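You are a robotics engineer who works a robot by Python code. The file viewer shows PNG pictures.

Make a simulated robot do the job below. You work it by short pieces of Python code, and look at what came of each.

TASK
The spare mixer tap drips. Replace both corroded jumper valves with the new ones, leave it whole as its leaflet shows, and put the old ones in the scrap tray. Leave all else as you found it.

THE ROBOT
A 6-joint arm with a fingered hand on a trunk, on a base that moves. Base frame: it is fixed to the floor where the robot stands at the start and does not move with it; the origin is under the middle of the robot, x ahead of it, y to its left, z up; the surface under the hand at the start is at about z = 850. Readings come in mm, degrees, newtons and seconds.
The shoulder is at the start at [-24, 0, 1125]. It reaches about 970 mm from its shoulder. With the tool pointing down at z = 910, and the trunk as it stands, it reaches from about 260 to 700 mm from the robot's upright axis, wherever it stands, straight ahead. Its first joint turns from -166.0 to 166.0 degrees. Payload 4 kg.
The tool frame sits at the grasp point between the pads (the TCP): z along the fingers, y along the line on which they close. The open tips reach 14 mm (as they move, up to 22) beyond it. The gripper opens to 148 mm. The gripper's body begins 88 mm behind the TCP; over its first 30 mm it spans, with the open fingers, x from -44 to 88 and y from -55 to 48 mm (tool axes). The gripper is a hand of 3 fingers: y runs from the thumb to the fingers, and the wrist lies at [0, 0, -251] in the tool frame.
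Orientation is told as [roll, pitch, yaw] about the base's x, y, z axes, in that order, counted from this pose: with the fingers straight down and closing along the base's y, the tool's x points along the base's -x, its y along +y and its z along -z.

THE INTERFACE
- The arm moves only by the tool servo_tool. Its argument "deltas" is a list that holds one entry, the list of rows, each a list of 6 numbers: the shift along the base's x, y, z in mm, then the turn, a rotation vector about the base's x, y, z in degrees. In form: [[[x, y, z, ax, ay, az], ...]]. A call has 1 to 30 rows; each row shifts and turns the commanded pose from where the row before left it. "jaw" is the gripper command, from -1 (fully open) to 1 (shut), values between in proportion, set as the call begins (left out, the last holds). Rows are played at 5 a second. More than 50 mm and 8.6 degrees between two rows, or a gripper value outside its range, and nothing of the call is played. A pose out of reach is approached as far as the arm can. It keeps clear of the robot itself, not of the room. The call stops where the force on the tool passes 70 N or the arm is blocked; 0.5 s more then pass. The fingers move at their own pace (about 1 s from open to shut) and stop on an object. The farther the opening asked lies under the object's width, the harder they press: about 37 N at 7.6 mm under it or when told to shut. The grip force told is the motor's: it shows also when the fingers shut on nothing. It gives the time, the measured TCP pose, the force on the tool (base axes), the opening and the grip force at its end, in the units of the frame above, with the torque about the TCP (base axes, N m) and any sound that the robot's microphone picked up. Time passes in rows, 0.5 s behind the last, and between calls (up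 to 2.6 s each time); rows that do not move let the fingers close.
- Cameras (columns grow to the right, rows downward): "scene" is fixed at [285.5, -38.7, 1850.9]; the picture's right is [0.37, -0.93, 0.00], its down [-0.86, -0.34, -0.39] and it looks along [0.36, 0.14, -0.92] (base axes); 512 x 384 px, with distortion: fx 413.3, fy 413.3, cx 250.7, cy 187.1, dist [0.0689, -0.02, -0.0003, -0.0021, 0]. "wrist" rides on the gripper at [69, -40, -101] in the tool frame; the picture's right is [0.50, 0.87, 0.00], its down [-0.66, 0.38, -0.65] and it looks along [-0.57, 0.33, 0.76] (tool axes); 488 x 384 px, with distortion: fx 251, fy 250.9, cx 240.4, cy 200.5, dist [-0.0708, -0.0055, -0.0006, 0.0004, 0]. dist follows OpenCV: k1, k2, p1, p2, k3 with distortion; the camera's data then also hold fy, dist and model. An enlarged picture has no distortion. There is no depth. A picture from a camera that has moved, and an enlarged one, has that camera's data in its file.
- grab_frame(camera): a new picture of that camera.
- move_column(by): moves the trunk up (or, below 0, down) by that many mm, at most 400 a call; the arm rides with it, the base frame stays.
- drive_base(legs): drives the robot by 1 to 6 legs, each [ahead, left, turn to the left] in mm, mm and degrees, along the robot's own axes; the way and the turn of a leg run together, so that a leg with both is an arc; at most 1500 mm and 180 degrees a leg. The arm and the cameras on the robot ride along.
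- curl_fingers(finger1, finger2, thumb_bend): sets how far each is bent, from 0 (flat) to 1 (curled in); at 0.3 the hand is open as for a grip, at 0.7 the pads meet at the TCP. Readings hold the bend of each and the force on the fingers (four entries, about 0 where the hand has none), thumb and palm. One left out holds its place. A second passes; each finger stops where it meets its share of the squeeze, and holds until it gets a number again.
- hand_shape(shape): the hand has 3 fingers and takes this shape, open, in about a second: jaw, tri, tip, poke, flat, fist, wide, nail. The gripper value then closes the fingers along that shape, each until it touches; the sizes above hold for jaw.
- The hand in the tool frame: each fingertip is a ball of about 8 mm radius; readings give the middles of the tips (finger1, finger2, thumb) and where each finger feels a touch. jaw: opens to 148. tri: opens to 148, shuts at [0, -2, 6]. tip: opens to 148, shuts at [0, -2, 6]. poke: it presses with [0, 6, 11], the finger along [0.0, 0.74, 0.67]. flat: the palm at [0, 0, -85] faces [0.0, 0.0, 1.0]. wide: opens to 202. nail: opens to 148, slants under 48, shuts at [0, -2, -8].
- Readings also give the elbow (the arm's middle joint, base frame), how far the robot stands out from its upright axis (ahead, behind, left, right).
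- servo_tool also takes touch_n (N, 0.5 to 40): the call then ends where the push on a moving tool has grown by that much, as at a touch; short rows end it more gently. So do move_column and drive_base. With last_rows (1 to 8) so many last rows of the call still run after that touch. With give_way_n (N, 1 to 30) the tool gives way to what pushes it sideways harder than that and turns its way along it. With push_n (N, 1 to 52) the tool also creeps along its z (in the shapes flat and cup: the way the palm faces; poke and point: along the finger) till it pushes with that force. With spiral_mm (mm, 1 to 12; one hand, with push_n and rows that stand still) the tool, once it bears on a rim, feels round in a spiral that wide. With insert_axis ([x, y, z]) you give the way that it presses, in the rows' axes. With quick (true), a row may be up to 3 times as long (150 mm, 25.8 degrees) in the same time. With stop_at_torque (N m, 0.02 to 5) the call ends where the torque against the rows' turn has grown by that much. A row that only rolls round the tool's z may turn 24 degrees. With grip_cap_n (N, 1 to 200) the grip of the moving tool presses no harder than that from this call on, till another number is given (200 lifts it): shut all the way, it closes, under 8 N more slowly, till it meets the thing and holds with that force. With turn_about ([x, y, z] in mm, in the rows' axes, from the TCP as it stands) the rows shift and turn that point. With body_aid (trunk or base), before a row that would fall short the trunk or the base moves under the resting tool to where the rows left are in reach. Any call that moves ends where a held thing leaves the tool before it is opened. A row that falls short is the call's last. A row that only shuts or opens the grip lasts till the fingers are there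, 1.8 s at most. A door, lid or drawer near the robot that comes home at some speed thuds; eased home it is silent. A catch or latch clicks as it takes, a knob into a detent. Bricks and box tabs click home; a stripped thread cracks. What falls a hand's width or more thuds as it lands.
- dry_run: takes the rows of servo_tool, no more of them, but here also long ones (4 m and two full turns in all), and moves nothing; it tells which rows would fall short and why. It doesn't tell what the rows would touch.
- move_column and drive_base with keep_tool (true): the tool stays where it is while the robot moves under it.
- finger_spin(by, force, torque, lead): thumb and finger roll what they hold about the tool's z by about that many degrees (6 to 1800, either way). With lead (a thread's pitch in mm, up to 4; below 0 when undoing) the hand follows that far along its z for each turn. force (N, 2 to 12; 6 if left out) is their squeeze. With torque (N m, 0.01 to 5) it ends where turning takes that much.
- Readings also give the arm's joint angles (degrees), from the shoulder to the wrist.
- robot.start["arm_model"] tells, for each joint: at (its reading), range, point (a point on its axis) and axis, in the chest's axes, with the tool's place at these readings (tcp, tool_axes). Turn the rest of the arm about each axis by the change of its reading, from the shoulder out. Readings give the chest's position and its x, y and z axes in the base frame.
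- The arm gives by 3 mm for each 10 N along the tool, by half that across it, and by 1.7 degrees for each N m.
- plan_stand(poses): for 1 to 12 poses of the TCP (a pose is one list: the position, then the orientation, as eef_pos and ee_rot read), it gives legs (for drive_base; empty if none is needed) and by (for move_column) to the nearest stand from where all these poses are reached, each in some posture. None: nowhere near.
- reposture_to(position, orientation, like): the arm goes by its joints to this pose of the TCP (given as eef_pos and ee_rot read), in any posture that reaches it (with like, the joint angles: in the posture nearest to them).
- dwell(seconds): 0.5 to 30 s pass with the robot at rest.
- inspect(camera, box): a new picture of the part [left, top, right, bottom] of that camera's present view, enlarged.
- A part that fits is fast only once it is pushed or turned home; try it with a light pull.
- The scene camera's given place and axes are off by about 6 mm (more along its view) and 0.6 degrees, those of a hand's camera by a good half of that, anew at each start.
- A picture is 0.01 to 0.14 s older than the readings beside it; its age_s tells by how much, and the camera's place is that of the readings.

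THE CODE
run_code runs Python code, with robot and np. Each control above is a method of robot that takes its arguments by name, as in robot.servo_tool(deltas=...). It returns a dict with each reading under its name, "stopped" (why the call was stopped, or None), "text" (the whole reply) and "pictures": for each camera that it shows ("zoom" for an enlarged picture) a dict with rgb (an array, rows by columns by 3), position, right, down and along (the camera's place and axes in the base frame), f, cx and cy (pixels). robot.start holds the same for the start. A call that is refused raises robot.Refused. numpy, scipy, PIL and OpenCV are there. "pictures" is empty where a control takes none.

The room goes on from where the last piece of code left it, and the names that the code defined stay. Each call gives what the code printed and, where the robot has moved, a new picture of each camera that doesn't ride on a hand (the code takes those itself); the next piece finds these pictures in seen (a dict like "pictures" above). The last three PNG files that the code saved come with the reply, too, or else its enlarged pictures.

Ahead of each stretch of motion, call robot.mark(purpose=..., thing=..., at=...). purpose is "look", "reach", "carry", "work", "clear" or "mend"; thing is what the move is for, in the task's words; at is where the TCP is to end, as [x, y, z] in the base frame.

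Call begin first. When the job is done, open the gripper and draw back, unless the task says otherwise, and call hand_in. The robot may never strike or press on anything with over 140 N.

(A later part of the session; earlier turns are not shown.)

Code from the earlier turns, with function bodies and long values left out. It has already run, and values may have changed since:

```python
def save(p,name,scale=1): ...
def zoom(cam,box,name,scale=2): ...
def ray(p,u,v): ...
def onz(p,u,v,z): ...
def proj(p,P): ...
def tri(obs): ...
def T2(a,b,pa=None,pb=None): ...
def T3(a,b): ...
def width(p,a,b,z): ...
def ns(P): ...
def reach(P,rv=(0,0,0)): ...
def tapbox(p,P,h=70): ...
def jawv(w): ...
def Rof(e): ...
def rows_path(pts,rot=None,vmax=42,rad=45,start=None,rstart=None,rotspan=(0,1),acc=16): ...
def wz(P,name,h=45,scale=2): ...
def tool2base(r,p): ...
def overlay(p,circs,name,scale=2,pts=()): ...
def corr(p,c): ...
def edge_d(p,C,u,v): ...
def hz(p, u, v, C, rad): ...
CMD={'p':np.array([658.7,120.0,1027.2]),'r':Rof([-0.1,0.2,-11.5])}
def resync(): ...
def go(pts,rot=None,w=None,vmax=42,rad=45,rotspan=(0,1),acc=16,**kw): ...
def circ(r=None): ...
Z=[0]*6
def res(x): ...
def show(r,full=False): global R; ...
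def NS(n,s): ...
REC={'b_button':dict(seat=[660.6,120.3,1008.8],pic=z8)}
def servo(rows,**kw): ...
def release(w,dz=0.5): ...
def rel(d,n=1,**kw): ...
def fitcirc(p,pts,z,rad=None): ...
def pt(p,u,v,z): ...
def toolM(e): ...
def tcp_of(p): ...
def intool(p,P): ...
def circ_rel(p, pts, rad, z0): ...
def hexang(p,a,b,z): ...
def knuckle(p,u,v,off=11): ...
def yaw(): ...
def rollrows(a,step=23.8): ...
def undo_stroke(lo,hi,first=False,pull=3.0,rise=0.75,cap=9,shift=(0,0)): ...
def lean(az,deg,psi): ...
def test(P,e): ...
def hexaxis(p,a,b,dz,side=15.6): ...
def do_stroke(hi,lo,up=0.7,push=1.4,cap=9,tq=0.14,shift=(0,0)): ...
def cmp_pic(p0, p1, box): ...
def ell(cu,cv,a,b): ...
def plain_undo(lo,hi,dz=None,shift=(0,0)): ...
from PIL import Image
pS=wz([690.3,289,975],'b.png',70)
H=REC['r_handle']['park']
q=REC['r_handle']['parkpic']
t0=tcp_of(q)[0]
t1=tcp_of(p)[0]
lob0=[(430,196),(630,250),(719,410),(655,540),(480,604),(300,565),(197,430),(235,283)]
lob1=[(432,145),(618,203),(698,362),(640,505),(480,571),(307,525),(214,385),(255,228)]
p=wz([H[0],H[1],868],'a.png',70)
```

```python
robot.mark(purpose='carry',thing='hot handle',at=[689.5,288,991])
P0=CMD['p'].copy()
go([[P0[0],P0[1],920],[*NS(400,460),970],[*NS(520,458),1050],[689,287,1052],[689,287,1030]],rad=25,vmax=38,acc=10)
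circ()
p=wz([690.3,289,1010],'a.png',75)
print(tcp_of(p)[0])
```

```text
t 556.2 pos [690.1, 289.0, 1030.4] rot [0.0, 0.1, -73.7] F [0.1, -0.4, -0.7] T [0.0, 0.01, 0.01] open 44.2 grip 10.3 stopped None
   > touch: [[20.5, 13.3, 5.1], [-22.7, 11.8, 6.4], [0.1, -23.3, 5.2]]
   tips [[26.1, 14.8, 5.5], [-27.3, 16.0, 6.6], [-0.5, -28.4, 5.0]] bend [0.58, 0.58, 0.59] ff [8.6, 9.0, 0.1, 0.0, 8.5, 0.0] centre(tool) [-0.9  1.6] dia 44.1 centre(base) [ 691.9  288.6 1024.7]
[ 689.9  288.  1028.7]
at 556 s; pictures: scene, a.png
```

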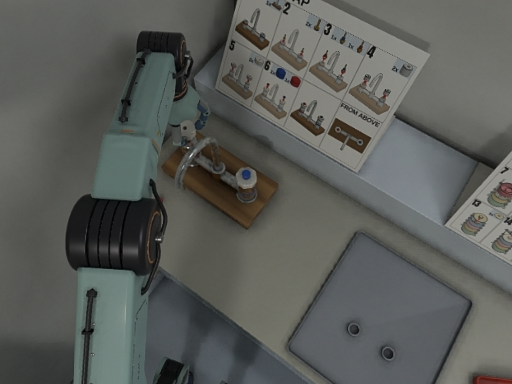

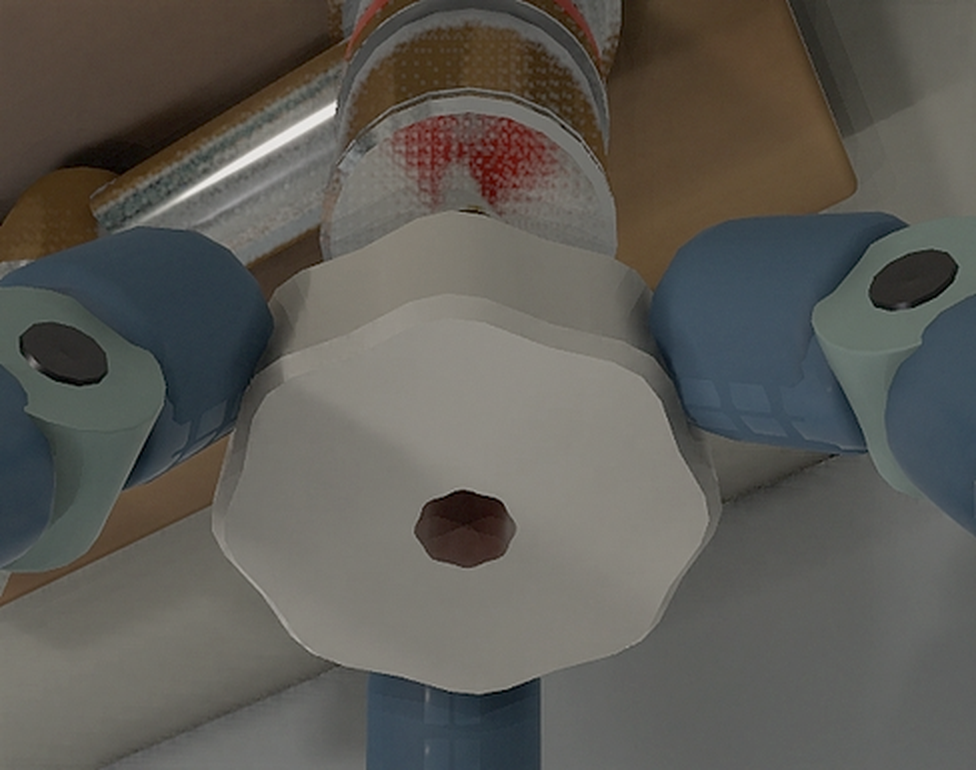

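```python
t=tcp_of(p)[0]
lob=[(455,319),(645,378),(708,520),(640,643),(480,694),(305,652),(224,527),(275,390)]
print('handle',circ_rel(p,lob,24,1033))
for dz in (3,4,5): print(dz,pt(p,465,529,t[2]+dz)-t)
ptsS=[(331,250),(466,112),(605,235),(370,160),(560,152),(340,205),(595,200)]
print('shroud',circ_rel(p,ptsS,18.5,977), fitcirc(p,ptsS,976.5,18.5)[0]-t[:2], fitcirc(p,ptsS,975.5,18.5)[0]-t[:2])
print('seated shroud', circ_rel(pS,[(253,390),(460,234),(666,390),(320,278),(600,278),(320,505),(600,505)],18.5,977))
```

```text
handle (array([1.2, 0.8, 5.8]), array([ 691.1,  288.8, 1034.6]), np.float64(0.4008128955823054))
3 [ 2.6 -0.7  3. ]
4 [ 2.  -0.1  4. ]
5 [1.4 0.5 5. ]
shroud (array([  1.6,  -0. , -55.1]), array([691.5, 288. , 973.6]), np.float64(0.6150881649315671)) [0.9 0.7] [1.1 0.5]
seated shroud (array([1. , 0.5, 6.3]), array([691.2, 288.5, 976.7]), np.float64(0.21083827601090022))
at 556 s; pictures: none, as the robot has not moved
```

```python
r=servo([[0,0.2,-4,0,0,0],[0,0.2,-4,0,0,0]]+[[0,0,-3,0,0,0]]*3+[[0,0,-4,0,0,0]]*4+[[0,0,-2,0,0,0]]*5,touch_n=3)
circ()
p=wz([690.3,289,995],'a.png',75)
print(tcp_of(p)[0],CMD['p'])
```

```text
t 559.7 pos [689.7, 288.1, 990.1] rot [0.1, 0.0, -73.7] F [-0.2, 0.5, 0.8] T [0.01, -0.03, -0.01] open 44.6 grip 10.1 stopped stopped in row 14: the force on the tool changed by as much as was asked; the commanded pose now lies on the row's line, as far along as the tool got
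   > touch: [[20.5, 14.2, 5.1], [-21.9, 12.5, 5.8], [1.6, -23.2, 5.1]]
   > stopped in row 14: the force on the tool changed by as much as was asked; the commanded pose now lies on the row's line, as far along as the tool got
   tips [[26.1, 14.8, 5.5], [-25.4, 14.5, 5.7], [-0.5, -28.4, 5.0]] bend [0.58, 0.58, 0.59] ff [8.8, 9.6, 0.0, 0.0, 8.2, 0.0] centre(tool) [0.4 0.8] dia 42.5 centre(base) [690.4 288.7 984.7]
[690.3 288.3 989.3] [689.  287.4 990.1]
at 560 s; pictures: scene, a.png
```

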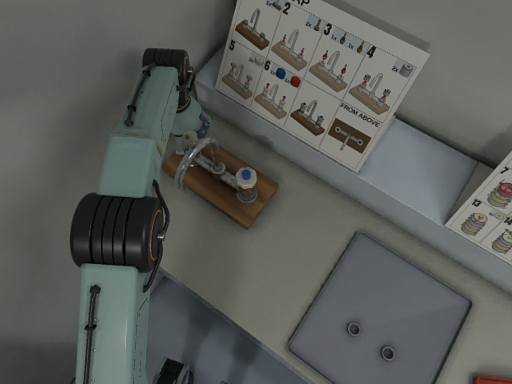

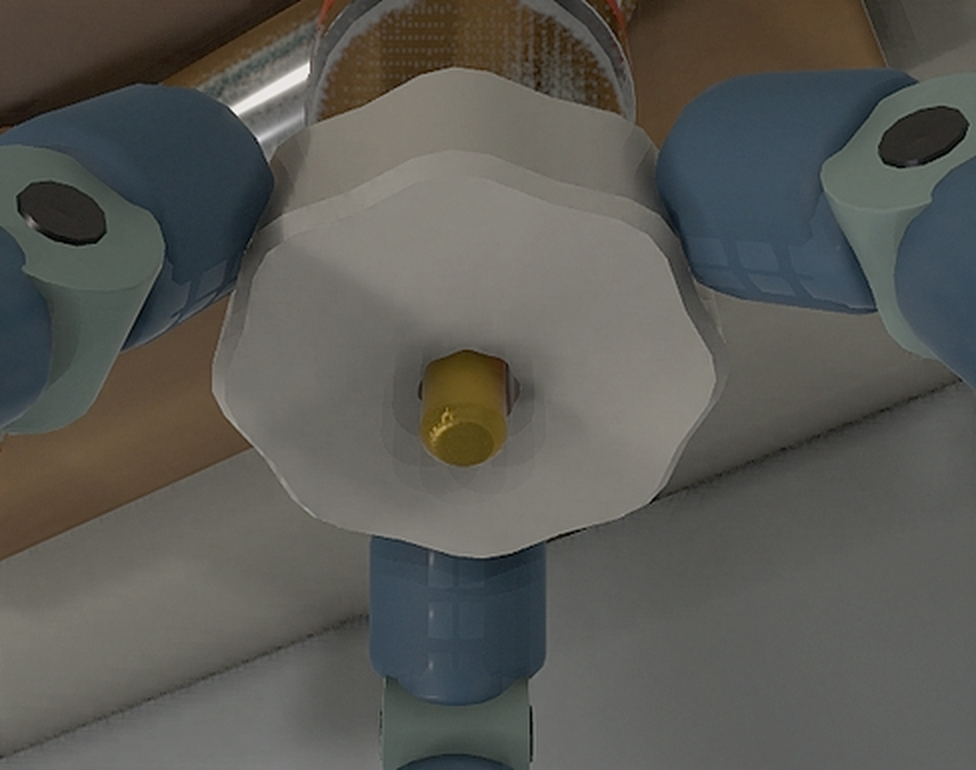

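```python
robot.mark(purpose='clear',thing='hot handle',at=[689,288,1045])
servo([[0.3,0.3,0.3,0,0,0]],jaw=jawv(64))
pH=wz([690.3,289,995],'b.png',75)
Image.fromarray(REC['r_button']['parkpic']['rgb'].astype(np.uint8)).resize((976,768)).save('c.png')
P0=CMD['p'].copy(); B=REC['r_button']['park']
robot.mark(purpose='reach',thing='red button',at=[float(B[0]),float(B[1]),866.5])
rows=rows_path([[P0[0],P0[1],1042],[*NS(520,458),1042],[B[0],B[1]-1,975],[B[0],B[1]-1,895]],None,42,25,start=CMD['p'],rstart=CMD['r'].as_euler('xyz',degrees=True),rotspan=(0,1),acc=16)
print(len(rows)); print(np.round(CMD['p']+np.cumsum(np.array(rows)[:,:3],0),0))
```

```text
t 560.7 pos [689.6, 288.1, 989.6] rot [0.0, 0.1, -73.7] F [0.7, -0.7, 0.6] T [0.0, 0.01, 0.02] open 64.3 grip 0.0 stopped None
10
[[ 689.  288.  999.]
 [ 689.  288. 1022.]
 [ 665.  296. 1042.]
 [ 630.  308. 1041.]
 [ 600.  316. 1022.]
 [ 575.  323.  995.]
 [ 557.  327.  963.]
 [ 556.  327.  926.]
 [ 556.  327.  903.]
 [ 556.  327.  895.]]
at 561 s; pictures: scene, b.png, c.png
```

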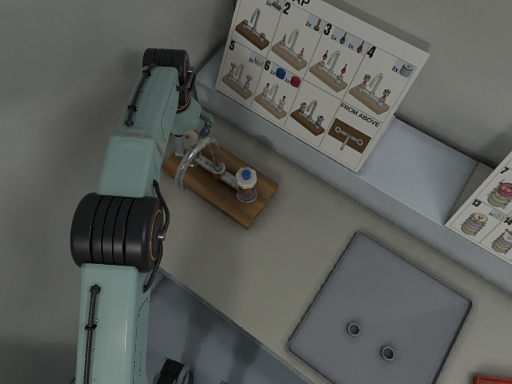

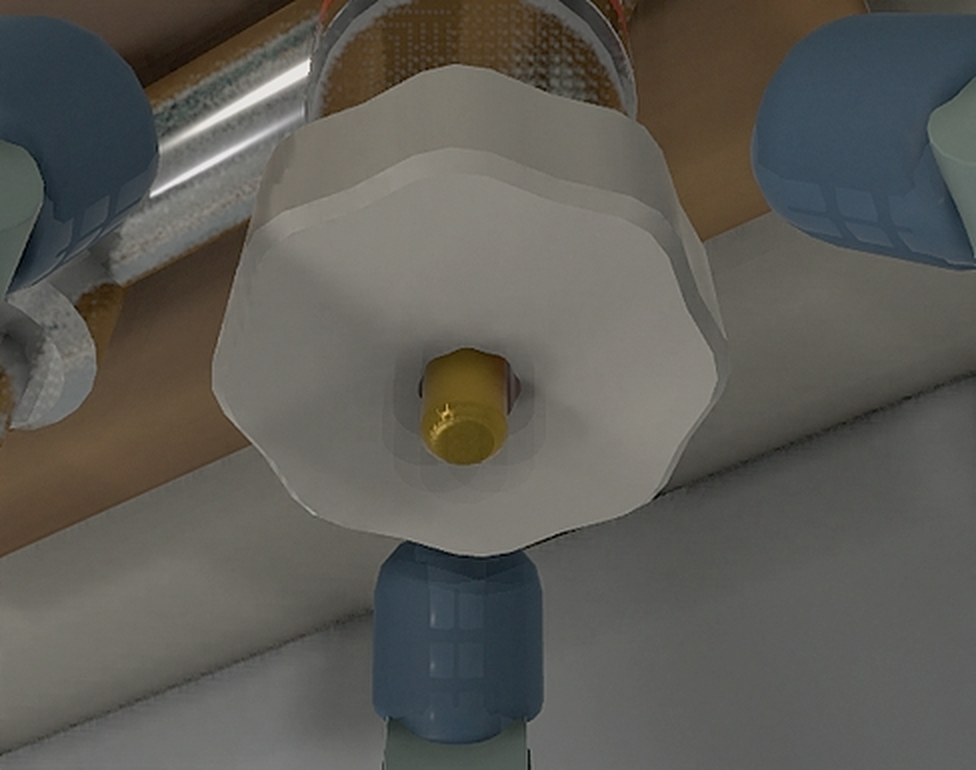

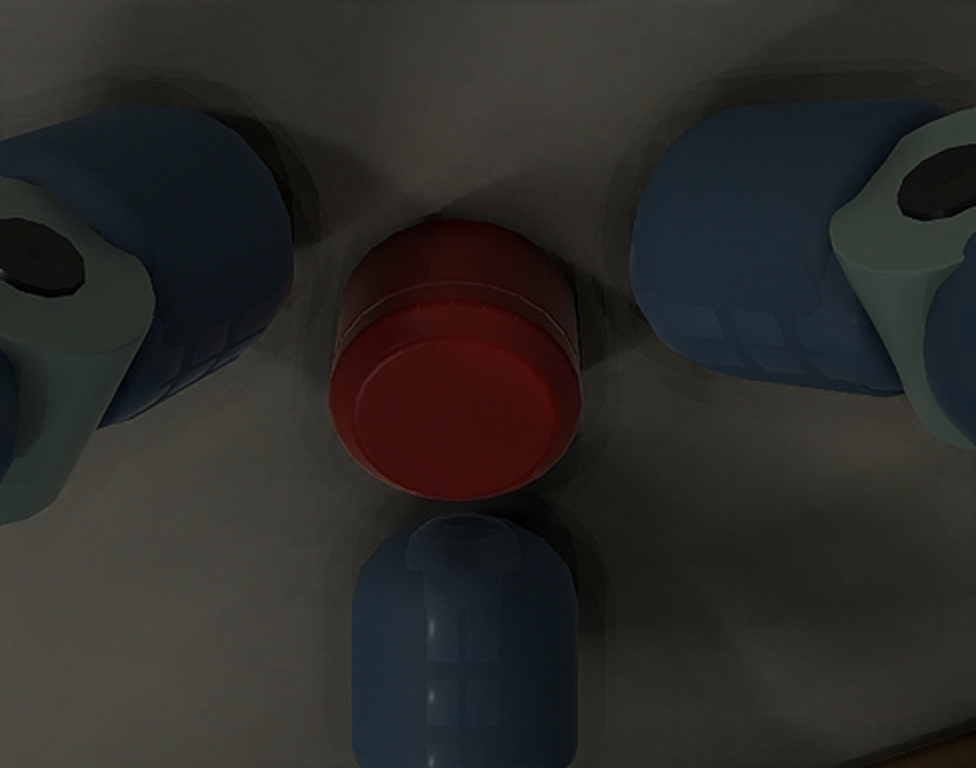

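```python
go([[P0[0],P0[1],1042],[*NS(520,458),1042],[B[0],B[1]-1,975],[B[0],B[1]-1,895]],rad=25,vmax=38,acc=12)
circ()
p=wz([B[0],B[1],862],'a.png',50)
print(tcp_of(p)[0], tcp_of(REC['r_button']['parkpic'])[0])
```

```text
t 563.3 pos [556.2, 329.2, 894.6] rot [0.0, 0.0, -73.7] F [-0.4, -0.4, -0.3] T [-0.01, -0.02, -0.03] open 64.2 grip 0.0 stopped None
   tips [[35.3, 19.8, 5.7], [-33.6, 19.5, 5.9], [0.2, -39.9, 5.5]] bend [0.53, 0.53, 0.53] ff [0.0, 0.0, 0.1, 0.1, 0.0, 0.1] centre(tool) [ 0.9 -0.2] dia 63.5 centre(base) [555.8 330.1 888.9]
[555.9 328.2 893. ] [556.9 328.2 863.1]
at 563 s; pictures: scene, a.png
```

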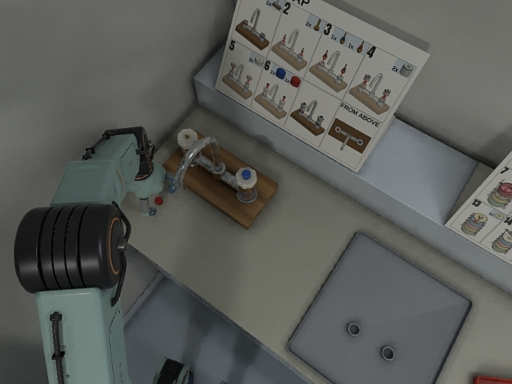

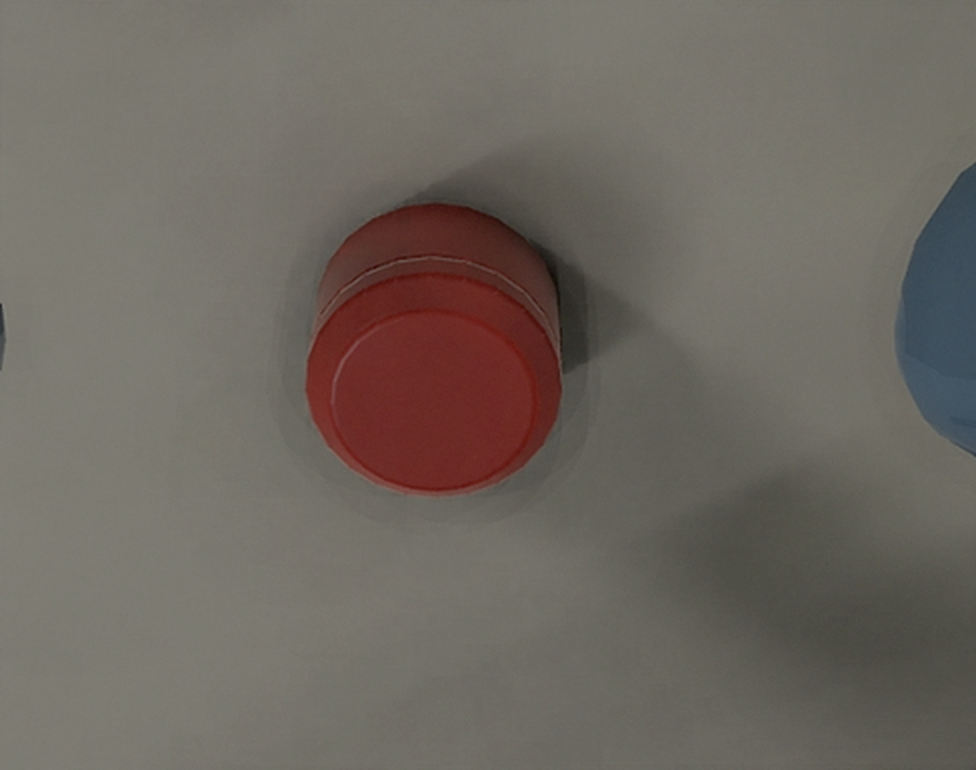

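```python
q=REC['r_button']['parkpic']
b0=[(354,415),(455,338),(556,415),(455,495),(384,360),(526,360),(384,472),(526,472)]
b1=[(332,400),(434,309),(536,400),(434,491),(362,336),(506,336),(362,464),(506,464)]
for rad in (7.5,8,8.2,8.5):
    print(rad,circ_rel(q,b0,rad,864),circ_rel(p,b1,rad,864))
print(pt(q,455,414,864)-tcp_of(q)[0], pt(p,434,399,864)-tcp_of(p)[0],CMD['p'])
```

```text
7.5 (array([-4.7,  3.9,  8.3]), array([552.2, 332.1, 871.4]), np.float64(0.08186229591421679)) (array([ -5.7,   3.4, -18.3]), array([550.2, 331.6, 874.6]), np.float64(0.12498141380798256))
8 (array([-1.3,  0.4,  2.1]), array([555.6, 328.6, 865.2]), np.float64(0.087319785131875)) (array([ -2.4,  -0.2, -26.3]), array([553.5, 328. , 866.7]), np.float64(0.13331351708756145))
8.2 (array([ 0. , -1. , -0.4]), array([557. , 327.2, 862.7]), np.float64(0.0895027819847396)) (array([ -1. ,  -1.6, -29.5]), array([554.9, 326.6, 863.5]), np.float64(0.13664625193425728))
8.5 (array([ 2.1, -3.1, -4.1]), array([559. , 325.1, 859. ]), np.float64(0.09277727562931304)) (array([  0.9,  -3.8, -34.3]), array([556.8, 324.4, 858.7]), np.float64(0.14164561537767817))
[-1.   0.1  0.9] [ -1.5  -1.1 -29. ] [556.  327.1 895. ]
at 563 s; pictures: none, as the robot has not moved
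```

```python
servo([[-0.6,-0.4,-9,0,0,0],[-0.4,-0.3,-11,0,0,0],[0,0,-6,0,0,0],[0,0,-2.6,0,0,0]],jaw=jawv(40))
circ()
p=wz([B[0],B[1],862],'a.png',55)
print(tcp_of(p)[0],CMD['p'])
```

```text
t 564.5 pos [555.3, 327.3, 868.1] rot [0.0, 0.1, -73.7] F [1.4, -1.2, -0.2] T [0.0, -0.03, 0.04] open 38.7 grip 0.1 stopped None
   tips [[21.4, 12.3, 5.1], [-21.2, 11.6, 5.9], [0.4, -26.3, 5.6]] bend [0.61, 0.62, 0.6] ff [0.1, 0.0, 0.0, 0.0, 0.0, 0.0] centre(tool) [ 0.3 -1.2] dia 34.1 centre(base) [554.  327.3 862.6]
[554.9 327.3 865.3] [555.  326.4 866.4]
at 564 s; pictures: scene, a.png
```

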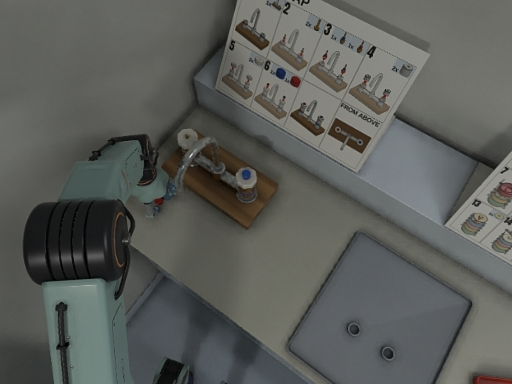

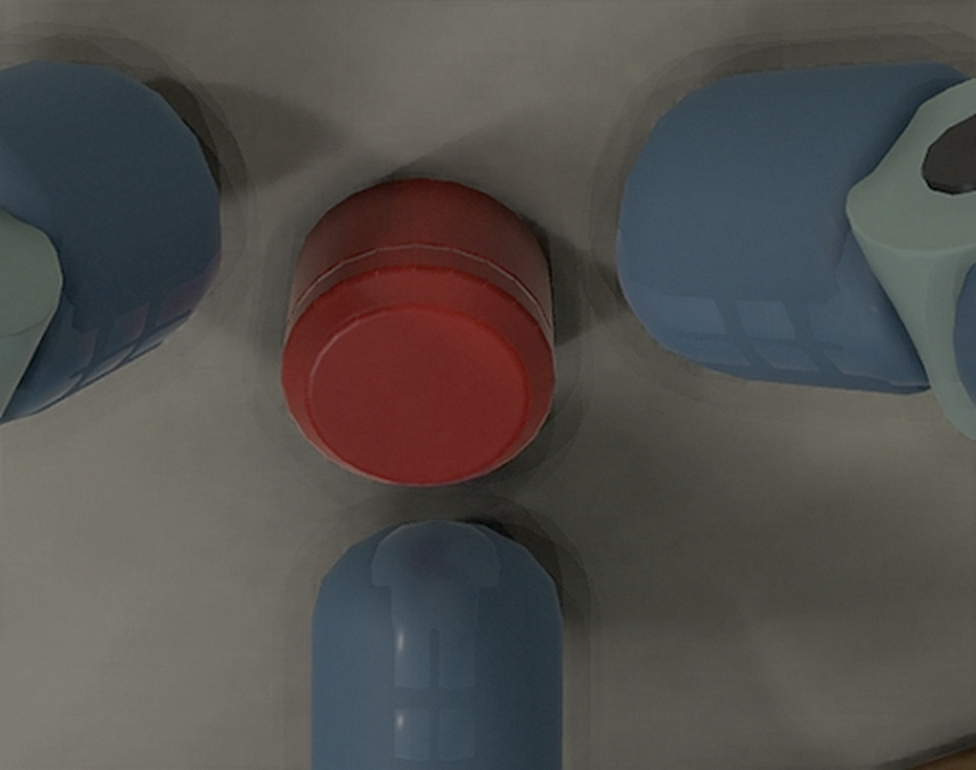

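```python
b1=[(307,392),(417,304),(528,392),(417,482),(339,330),(495,330),(339,455),(495,455)]
print(circ_rel(p,b1,8,864), circ_rel(q,b0,8,864)[0])
print(cmp_pic(q,p,(300,200,610,510)))
```

```text
(array([-2.5,  1. ,  1.5]), array([552.4, 328.3, 866.9]), np.float64(0.14720036933271885)) [-1.3  0.4  2.1]
(array([-0.5, -1.2]), 0.9224734902381897)
at 564 s; pictures: none, as the robot has not moved
```

```python
servo([[-1.2,0.3,-0.4,0,0,0],Z,Z,Z],jaw=1,grip_cap_n=9)
circ()
p=wz([B[0],B[1],862],'a.png',55)
print(tcp_of(p)[0],CMD['p'])
```

```text
t 565.8 pos [555.5, 328.6, 867.1] rot [0.0, 0.1, -73.7] F [-0.3, 0.4, 0.0] T [-0.02, 0.02, -0.01] open 14.4 grip 9.2 stopped None
   > mean force: [0.08, -0.18, 0.07]
   > touch: [[9.2, 4.6, 5.9], [-8.2, 5.4, 6.1], [0.3, -8.5, 6.0]]
   tips [[13.0, 8.3, 5.3], [-13.2, 7.6, 5.7], [0.2, -15.0, 6.1]] bend [0.65, 0.66, 0.66] ff [4.5, 5.0, 0.0, 0.1, 4.6, 0.2] centre(tool) [0.1 0.2] dia 14.4 centre(base) [555.7 328.8 861.4]
[554.8 326.9 864.8] [553.8 326.7 866. ]
at 566 s; pictures: scene, a.png
```

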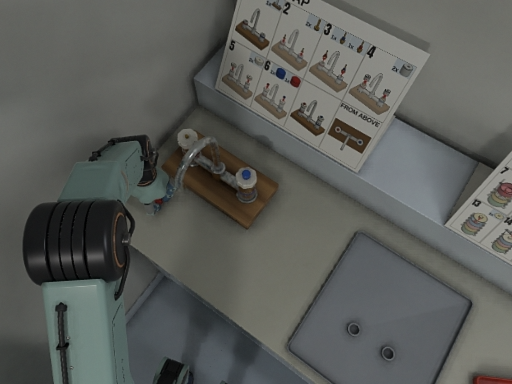

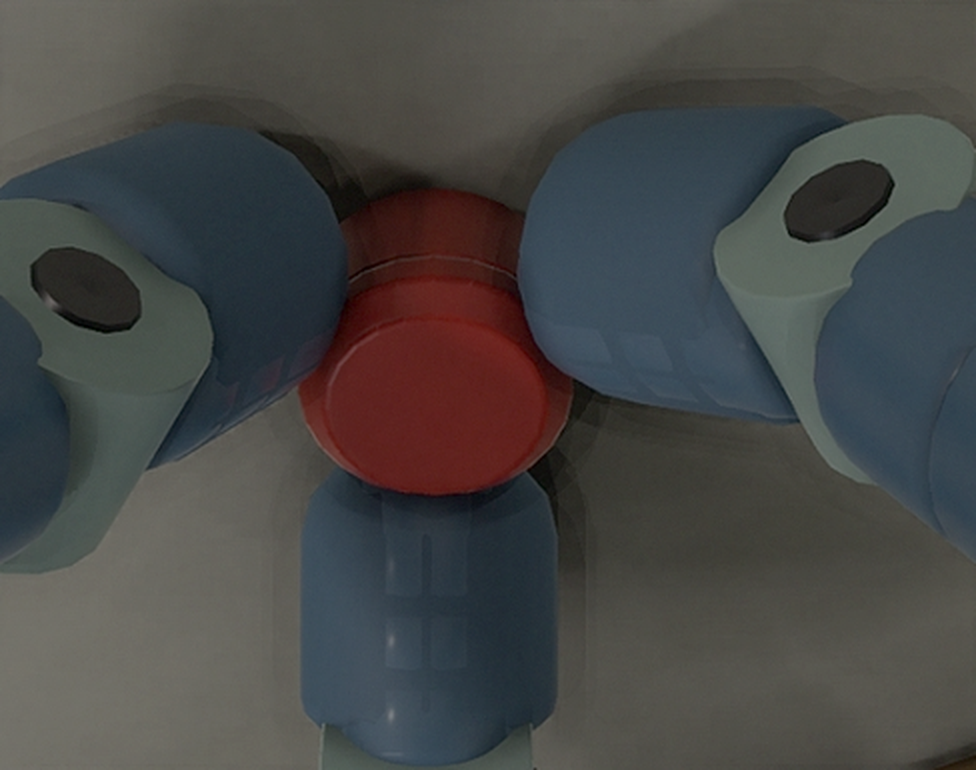

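```python
robot.mark(purpose='carry',thing='red button',at=[690,288,1010])
P0=CMD['p'].copy()
go([[P0[0],P0[1],975],[*NS(520,458),1045],[689.5,287.5,1048],[689.5,287.5,1030]],rad=25,vmax=38,acc=10)
circ()
p=wz([690.3,289,1012],'a.png',75)
print(tcp_of(p)[0])
```

```text
t 568.5 pos [691.7, 288.1, 1030.4] rot [0.0, 0.1, -73.7] F [-0.1, 0.7, 0.0] T [-0.02, -0.01, 0.01] open 16.4 grip 9.3 stopped None
   > touch: [[8.8, 6.7, 5.0], [-8.1, 5.1, 5.7], [-0.3, -8.3, 4.4]]
   tips [[13.9, 7.6, 4.3], [-13.0, 6.5, 4.7], [0.0, -15.5, 5.2]] bend [0.66, 0.66, 0.66] ff [9.1, 8.5, 0.0, 0.0, 8.5, 0.0] centre(tool) [ 0.7 -0.2] dia 14.6 centre(base) [ 691.3  288.8 1025.7]
[ 692.2  288.8 1030.2]
at 569 s; pictures: scene, a.png
```

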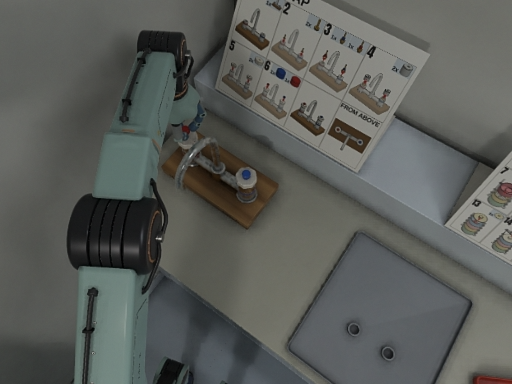

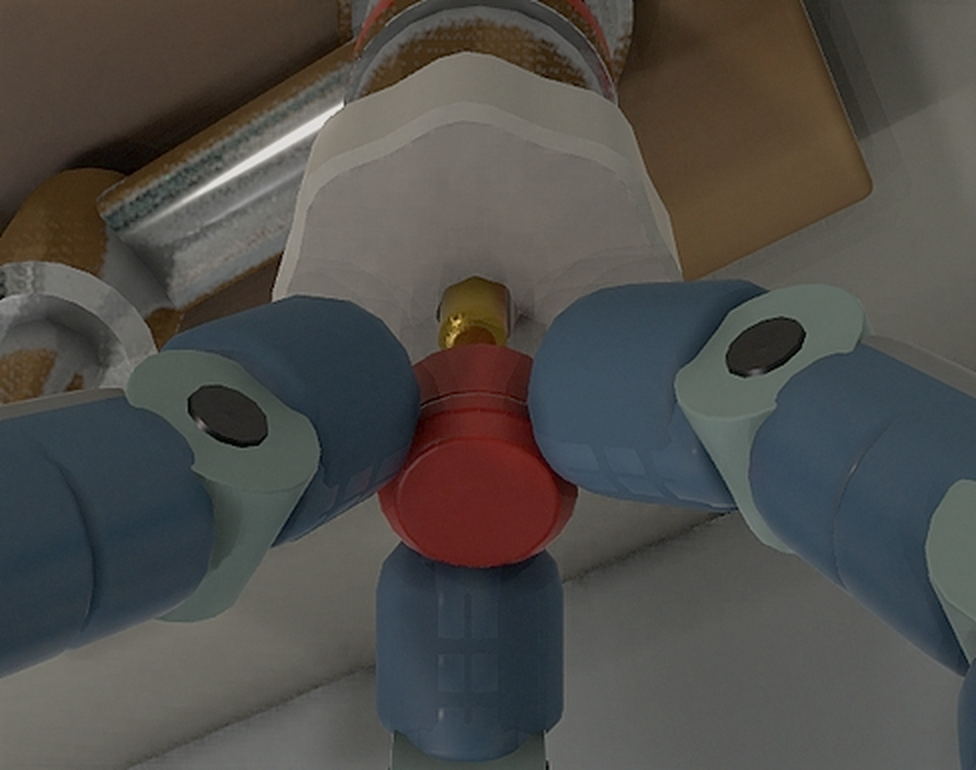

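```python
p2=wz([691,289,1015],'a.png',40)
t=tcp_of(p)[0]
bb=[(397,502),(478,438),(559,502),(478,566),(421,457),(535,457),(421,547),(535,547)]
print('button',circ_rel(p,bb,8.1,1031))
hl=[(476,120),(620,177),(325,187)]
print('spindle',[pt(p,474,342,z)-t for z in (1001,1002,1003)])
print('bore',[pt(p,477,311,z)-t for z in (993.5,994.4,995.5)])
# the same in the picture with the handle seated
print(pt(pH,464,441,1002)-tcp_of(pH)[0], pt(pH,464,441,1002), tcp_of(pH)[0])
```

```text
button (array([-0.2,  1.2,  2.4]), array([ 691.9,  290.1, 1032.5]), np.float64(0.07875965126752504))
spindle [array([ -0.7,   0.4, -29.2]), array([ -1.2,   0.8, -28.2]), array([ -1.6,   1.2, -27.2])]
bore [array([ -0.5,   0.5, -36.7]), array([ -0.9,   0.8, -35.8]), array([ -1.3,   1.3, -34.7])]
[ 1.3  0.3 13.3] [ 691.5  288.5 1002. ] [690.2 288.2 988.7]
at 569 s; pictures: a.png
```

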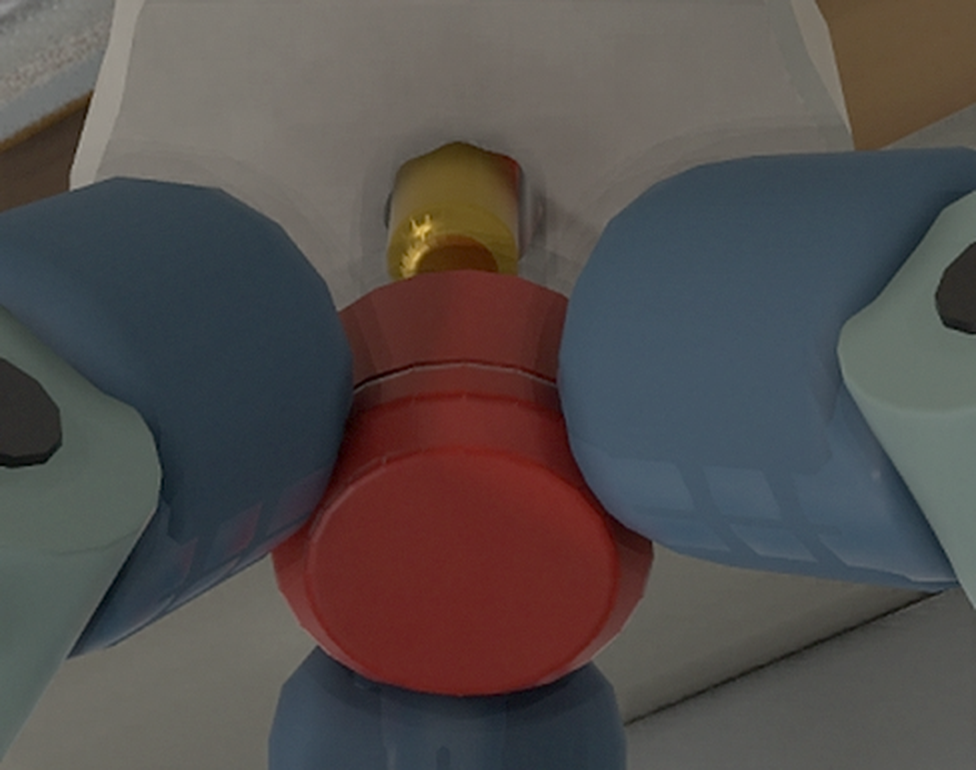

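```python
r=servo([[-0.8,-0.3,-4,0,0,0],[0,0,-4,0,0,0],[0,0,-3,0,0,0]]+[[0,0,-2,0,0,0]]*7,touch_n=3.5)
circ()
p=wz([690.3,289,1005],'a.png',50)
print(tcp_of(p)[0],CMD['p'])
```

```text
t 571.2 pos [689.4, 288.1, 1009.3] rot [0.0, 0.1, -73.7] F [0.1, -0.1, 0.9] T [0.01, -0.01, -0.02] open 15.8 grip 9.0 stopped stopped in row 10: the force on the tool changed by as much as was asked; the commanded pose now lies on the row's line, as far along as the tool got
   > touch: [[8.5, 6.2, 4.7], [-8.7, 6.0, 5.0], [-0.6, -8.9, 5.2]]
   > stopped in row 10: the force on the tool changed by as much as was asked; the commanded pose now lies on the row's line, as far along as the tool got
   tips [[13.9, 7.6, 4.3], [-13.2, 8.4, 6.7], [-0.6, -13.6, 5.3]] bend [0.66, 0.66, 0.66] ff [9.4, 8.7, 0.1, 0.0, 7.7, 0.0] centre(tool) [0.2 1.4] dia 14.1 centre(base) [ 690.7  288.7 1003.9]
[ 690.5  287.9 1007.8] [ 688.7  287.2 1009.3]
at 571 s; pictures: scene, a.png
```

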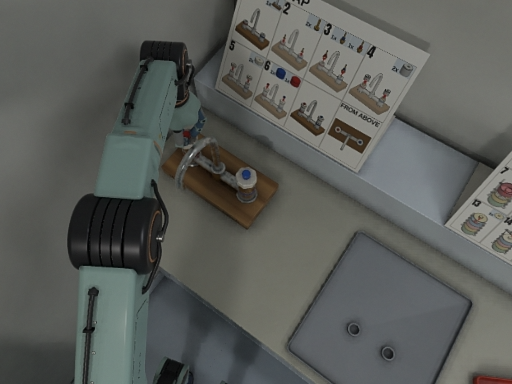

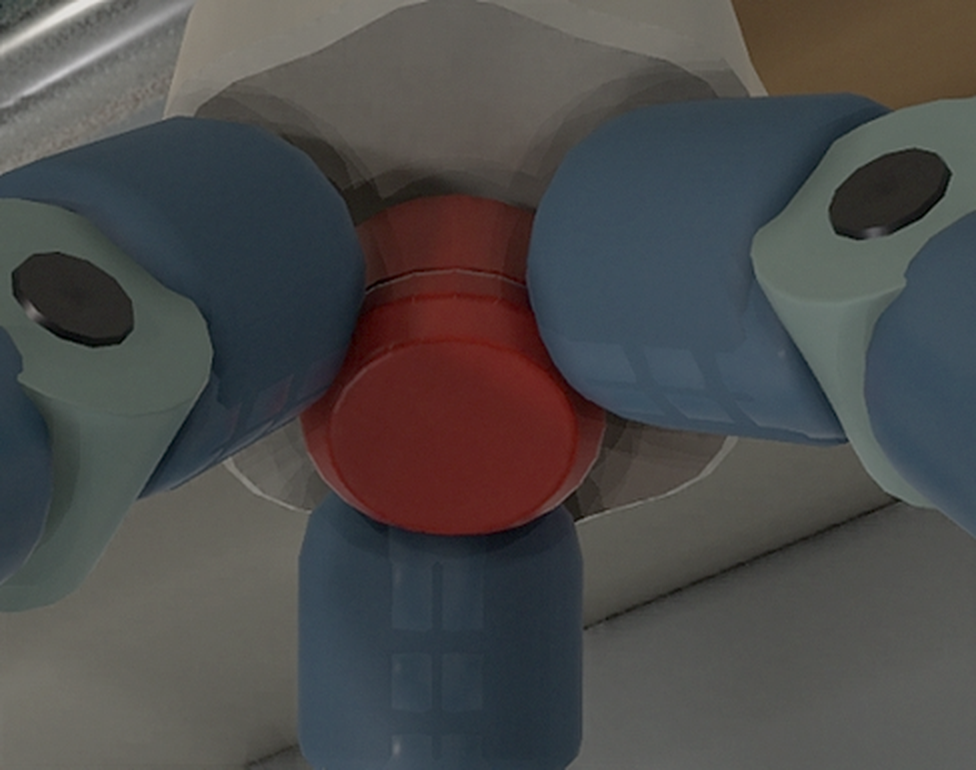

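```python
robot.mark(purpose='work',thing='red button',at=[690,288,1007])
r=servo([[0,0,-1.2,0,0,0]]*6+[Z,Z],touch_n=13,jaw=1,grip_cap_n=13)
print(r['text'][-600:])
circ()
p=wz([690.3,289,1005],'a.png',50)
print(tcp_of(p)[0],CMD['p'])
```

```text
t 572.9 pos [690.0, 287.6, 1007.8] rot [0.2, 0.0, -73.5] F [0.2, -0.1, 11.9] T [-0.03, -0.08, 0.02] open 16.2 grip 13.5 stopped None
   > mean force: [-0.11, 0.21, 12.34]
   > touch: [[8.6, 6.1, 4.1], [-8.9, 4.8, 7.1], [0.0, -9.6, 4.2]]
nd: [0.66, 0.67, 0.66]
finger forces: [12.5, 18.4, 0.1, 0.1, 11.8, 0.0]
fingertips: [[12.3, 8.4, 5.1], [-12.9, 7.6, 4.4], [-0.2, -12.8, 4.6]]
touch: [[8.6, 6.1, 4.1], [-8.9, 4.8, 7.1], [0.0, -9.6, 4.2]]
joint angles: [-18.3, 44.0, 0.0, 57.2, -2.5, 71.4, 2.4]
elbow: [369.1, 180.5, 1330.6]
joints allow a turn about the tool's z of: [170.0, -170.0]
trunk travel left (down, up): [-275.0, 42.0]
robot x, y, heading: [90.4, 88.8, 0.2]
stands out: [650.0, 278.0, 345.0, 260.0]
chest position: [34.5, 90.0, 1130.5]
chest axes: [[0.9913, -0.0017, -0.1314], [0.0018, 1.0, 0.0003], [0.1314, -0.0005, 0.9913]]
   tips [[12.3, 8.4, 5.1], [-12.9, 7.6, 4.4], [-0.2, -12.8, 4.6]] bend [0.66, 0.67, 0.66] ff [12.5, 18.4, 0.1, 0.1, 11.8, 0.0] centre(tool) [-0.1  1.4] dia 12.4 centre(base) [ 691.4  287.9 1003.1]
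[ 689.1  287.7 1005.3] [ 688.7  287.2 1002.1]
at 573 s; pictures: scene, a.png
```

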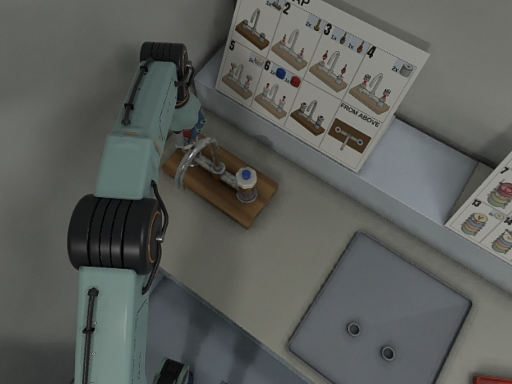

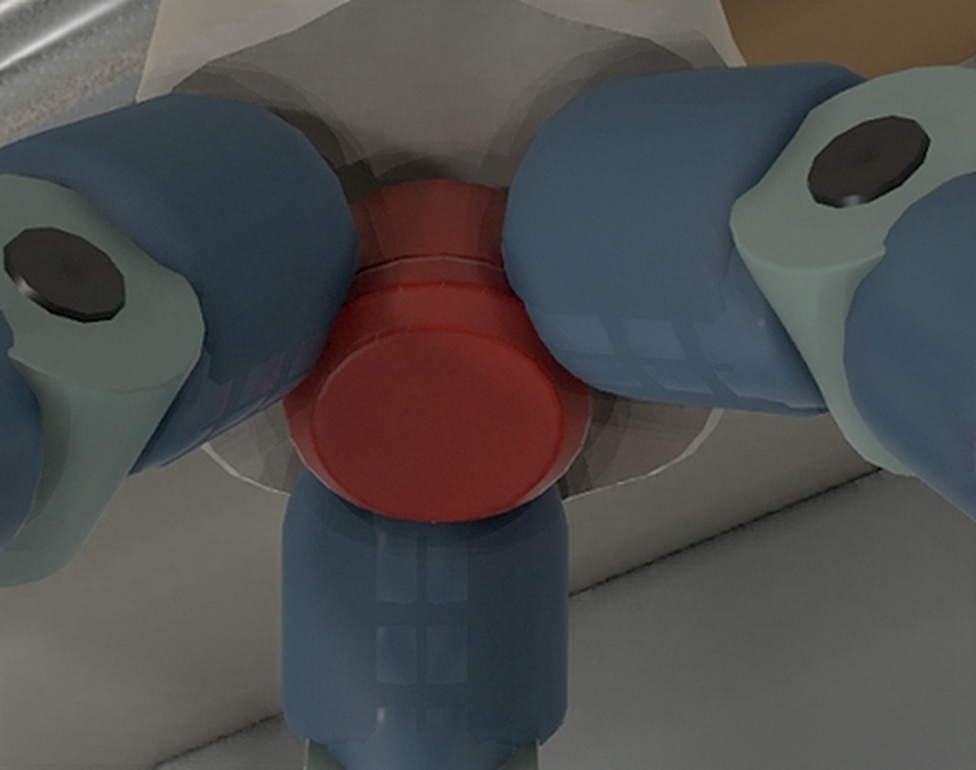

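```python
print([l for l in r['text'].split('\n') if 'heard' in l or 'sound' in l])
bb=[(315,420),(438,327),(563,420),(438,520),(351,355),(526,355),(351,488),(526,488)]
print('button',circ_rel(p,bb,8.1,1009))
pw=wz([690.3,289,1000],'a.png',85)
Image.fromarray(REC['b_button']['pic']['rgb'].astype(np.uint8)).resize((976,768)).save('b.png')
print(tcp_of(pw)[0], tcp_of(REC['b_button']['pic'])[0])
```

```text
[]
button (array([1.1, 0.9, 3.7]), array([ 690.2,  288.6, 1009. ]), np.float64(0.16421218007526583))
[ 689.1  287.7 1005.3] [ 659.3  119.9 1007. ]
at 573 s; pictures: a.png, b.png
```

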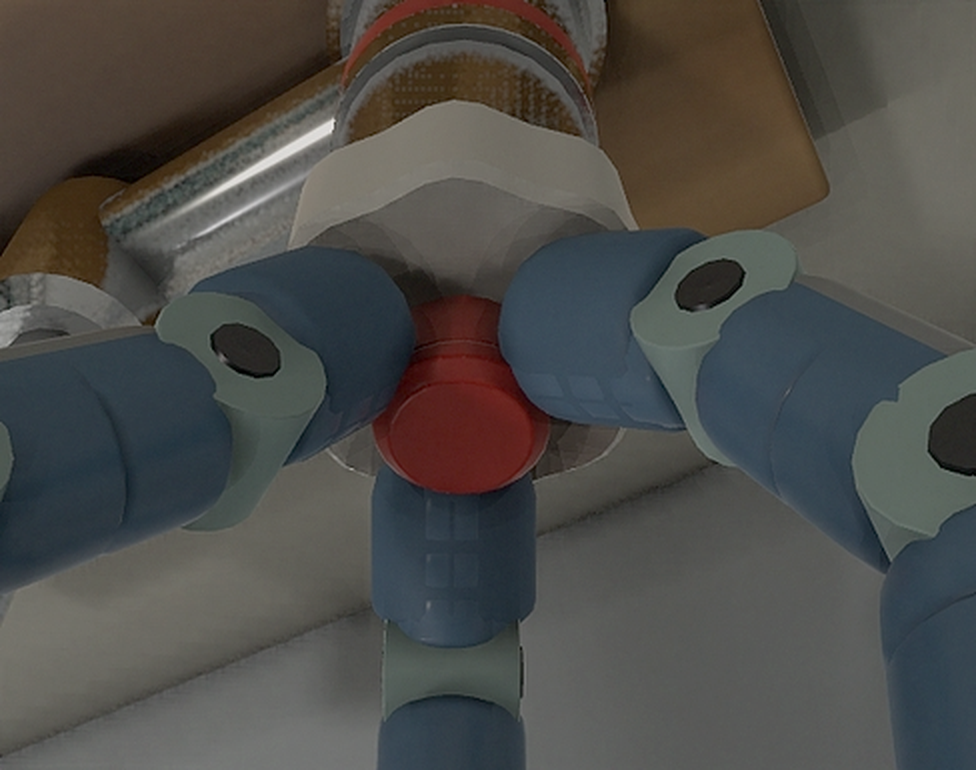

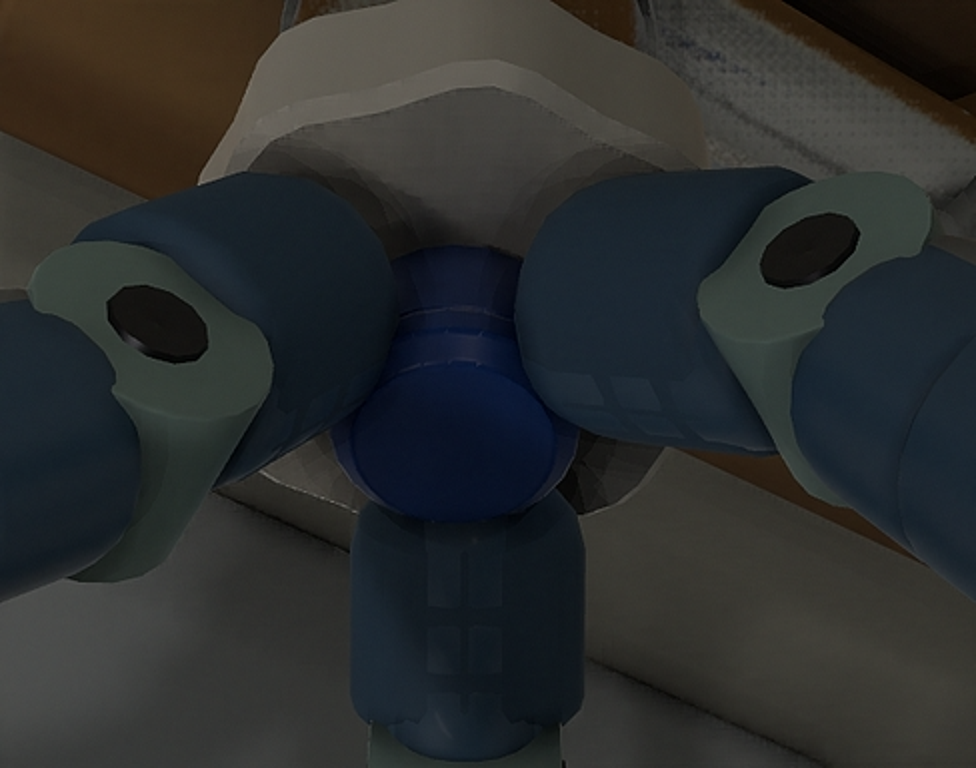

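```python
from scipy.optimize import brentq
def hdiff(pic,bpts,apex,rad=23.7):
    d,c,e=circ_rel(pic,bpts,8.1,1009)
    f=lambda z: np.linalg.norm(pt(pic,*apex,z)[:2]-c[:2])-rad
    z=brentq(f,975,1010); return d,c,e,c[2]-z
print('red',hdiff(pw,[(388,437),(461,382),(534,437),(461,493),(409,398),(513,398),(409,477),(513,477)],(458,178)))
print('blue',hdiff(REC['b_button']['pic'],[(353,441),(453,362),(554,441),(453,520),(382,385),(524,385),(382,497),(524,497)],(486,87)))
```

```text
red (array([0.1, 1.7, 5.6]), array([ 689.2,  289.5, 1010.8]), np.float64(0.10837186824306055), np.float64(15.914868962127116))
blue (array([ 0.4, -0.7,  1.9]), array([ 659.7,  119.2, 1008.9]), np.float64(0.10059307062160627), np.float64(15.043279101744133))
at 573 s; pictures: none, as the robot has not moved
```

```python
robot.mark(purpose='mend',thing='red button',at=[690,288,1011])
servo([[0.3,0.2,4,0,0,0],[0.3,0.2,4.9,0,0,0]],jaw=jawv(28))
circ()
p=wz([690.3,289,1005],'a.png',60)
print(tcp_of(p)[0],CMD['p'])
```

```text
t 573.8 pos [691.8, 290.3, 1010.5] rot [-0.1, 0.1, -73.6] F [-0.2, 0.8, 0.9] T [0.0, 0.0, 0.0] open 24.6 grip 0.0 stopped None
   tips [[17.9, 9.3, 5.5], [-16.8, 10.0, 5.8], [0.4, -18.9, 5.2]] bend [0.63, 0.64, 0.64] ff [0.0, 0.0, 0.0, 0.0, 0.0, 0.0] centre(tool) [0.4 0.6] dia 23.1 centre(base) [ 692.3  290.8 1005. ]
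[ 690.7  289.1 1008.4] [ 689.3  287.6 1011. ]
at 574 s; pictures: scene, a.png
```

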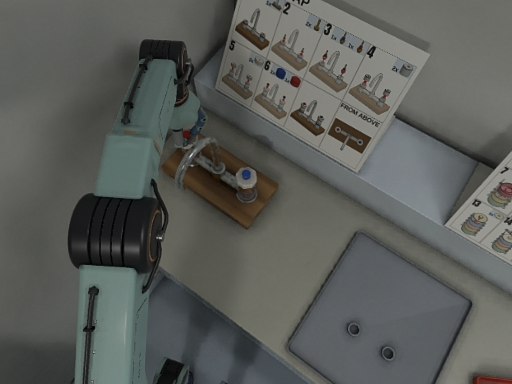

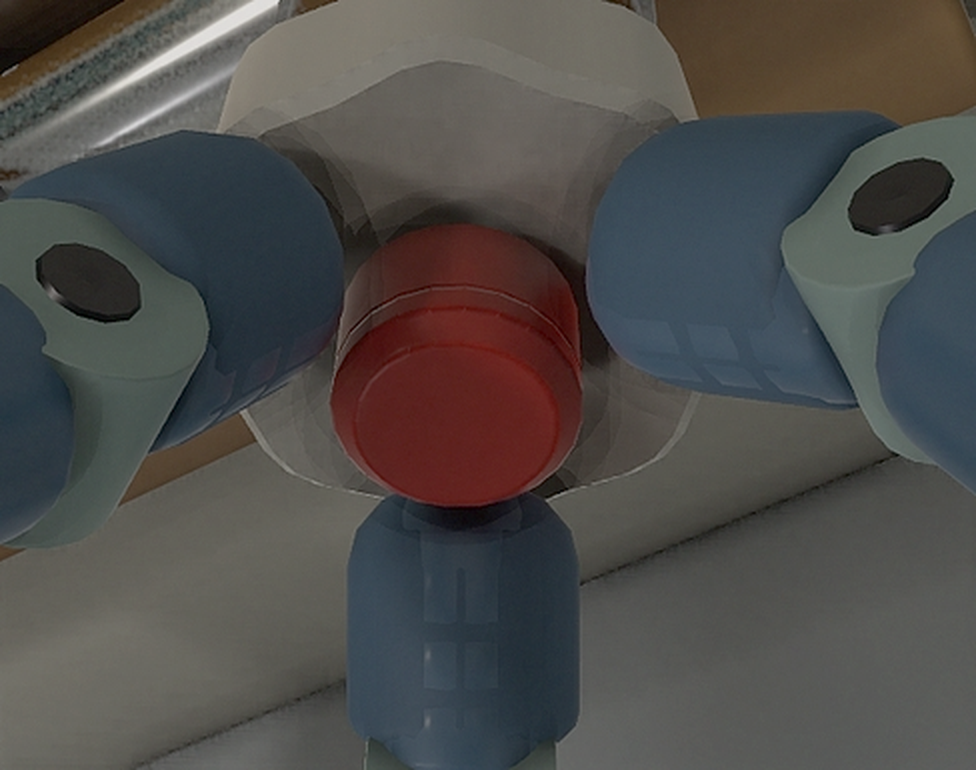

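```python
print('red',hdiff(p,[(354,424),(455,345),(556,424),(455,503),(384,368),(526,368),(384,480),(526,480)],(448,61)))
```

```text
red (array([ 0.1, -0.7,  0.9]), array([ 690.8,  288.4, 1009.3]), np.float64(0.07544682056979646), np.float64(16.409343751160122))
at 574 s; pictures: none, as the robot has not moved
```

```python
robot.mark(purpose='work',thing='red button',at=[690,288,1008])
servo([[-0.2,-0.3,0,0,0,0],Z,Z],jaw=1,grip_cap_n=13)
circ()
r=servo([[0,0,-1.2,0,0,0]]*6+[Z,Z],touch_n=13)
print([l for l in r['text'].split('\n') if 'heard' in l or 'sound' in l])
circ()
p=wz([690.3,289,1005],'a.png',60)
print(tcp_of(p)[0],CMD['p'])
```

```text
t 575.1 pos [691.6, 289.9, 1010.7] rot [-0.1, 0.1, -73.6] F [-0.8, 0.2, 0.0] T [-0.03, 0.03, 0.03] open 16.9 grip 9.5 stopped None
   > mean force: [-0.69, -0.42, -0.17]
   > touch: [[9.2, 4.8, 5.9], [-7.3, 5.2, 5.0], [0.0, -8.7, 4.8]]
   tips [[14.1, 8.4, 4.9], [-13.2, 8.0, 5.5], [-0.6, -15.4, 4.8]] bend [0.66, 0.66, 0.66] ff [7.9, 8.3, 0.0, 0.0, 8.8, 0.0] centre(tool) [0.6 0.3] dia 15.5 centre(base) [ 691.7  290.5 1005.6]
t 576.8 pos [690.1, 288.8, 1007.2] rot [0.1, 0.0, -73.5] F [-0.5, -0.9, 6.5] T [-0.06, -0.02, 0.0] open 17.2 grip 13.1 stopped None
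   > mean force: [0.6, -1.5, 6.45]
   > touch: [[8.9, 5.0, 4.9], [-8.9, 5.2, 5.8], [0.4, -9.7, 5.9]]
[]
   tips [[12.5, 6.8, 4.3], [-13.0, 7.6, 5.2], [0.2, -14.4, 5.1]] bend [0.67, 0.67, 0.66] ff [10.5, 15.4, 0.0, 0.0, 11.6, 0.0] centre(tool) [-0.5  0.2] dia 13.1 centre(base) [ 690.4  288.4 1002.3]
[ 690.9  288.3 1005.9] [ 689.1  287.3 1003.8]
at 577 s; pictures: scene, a.png
```

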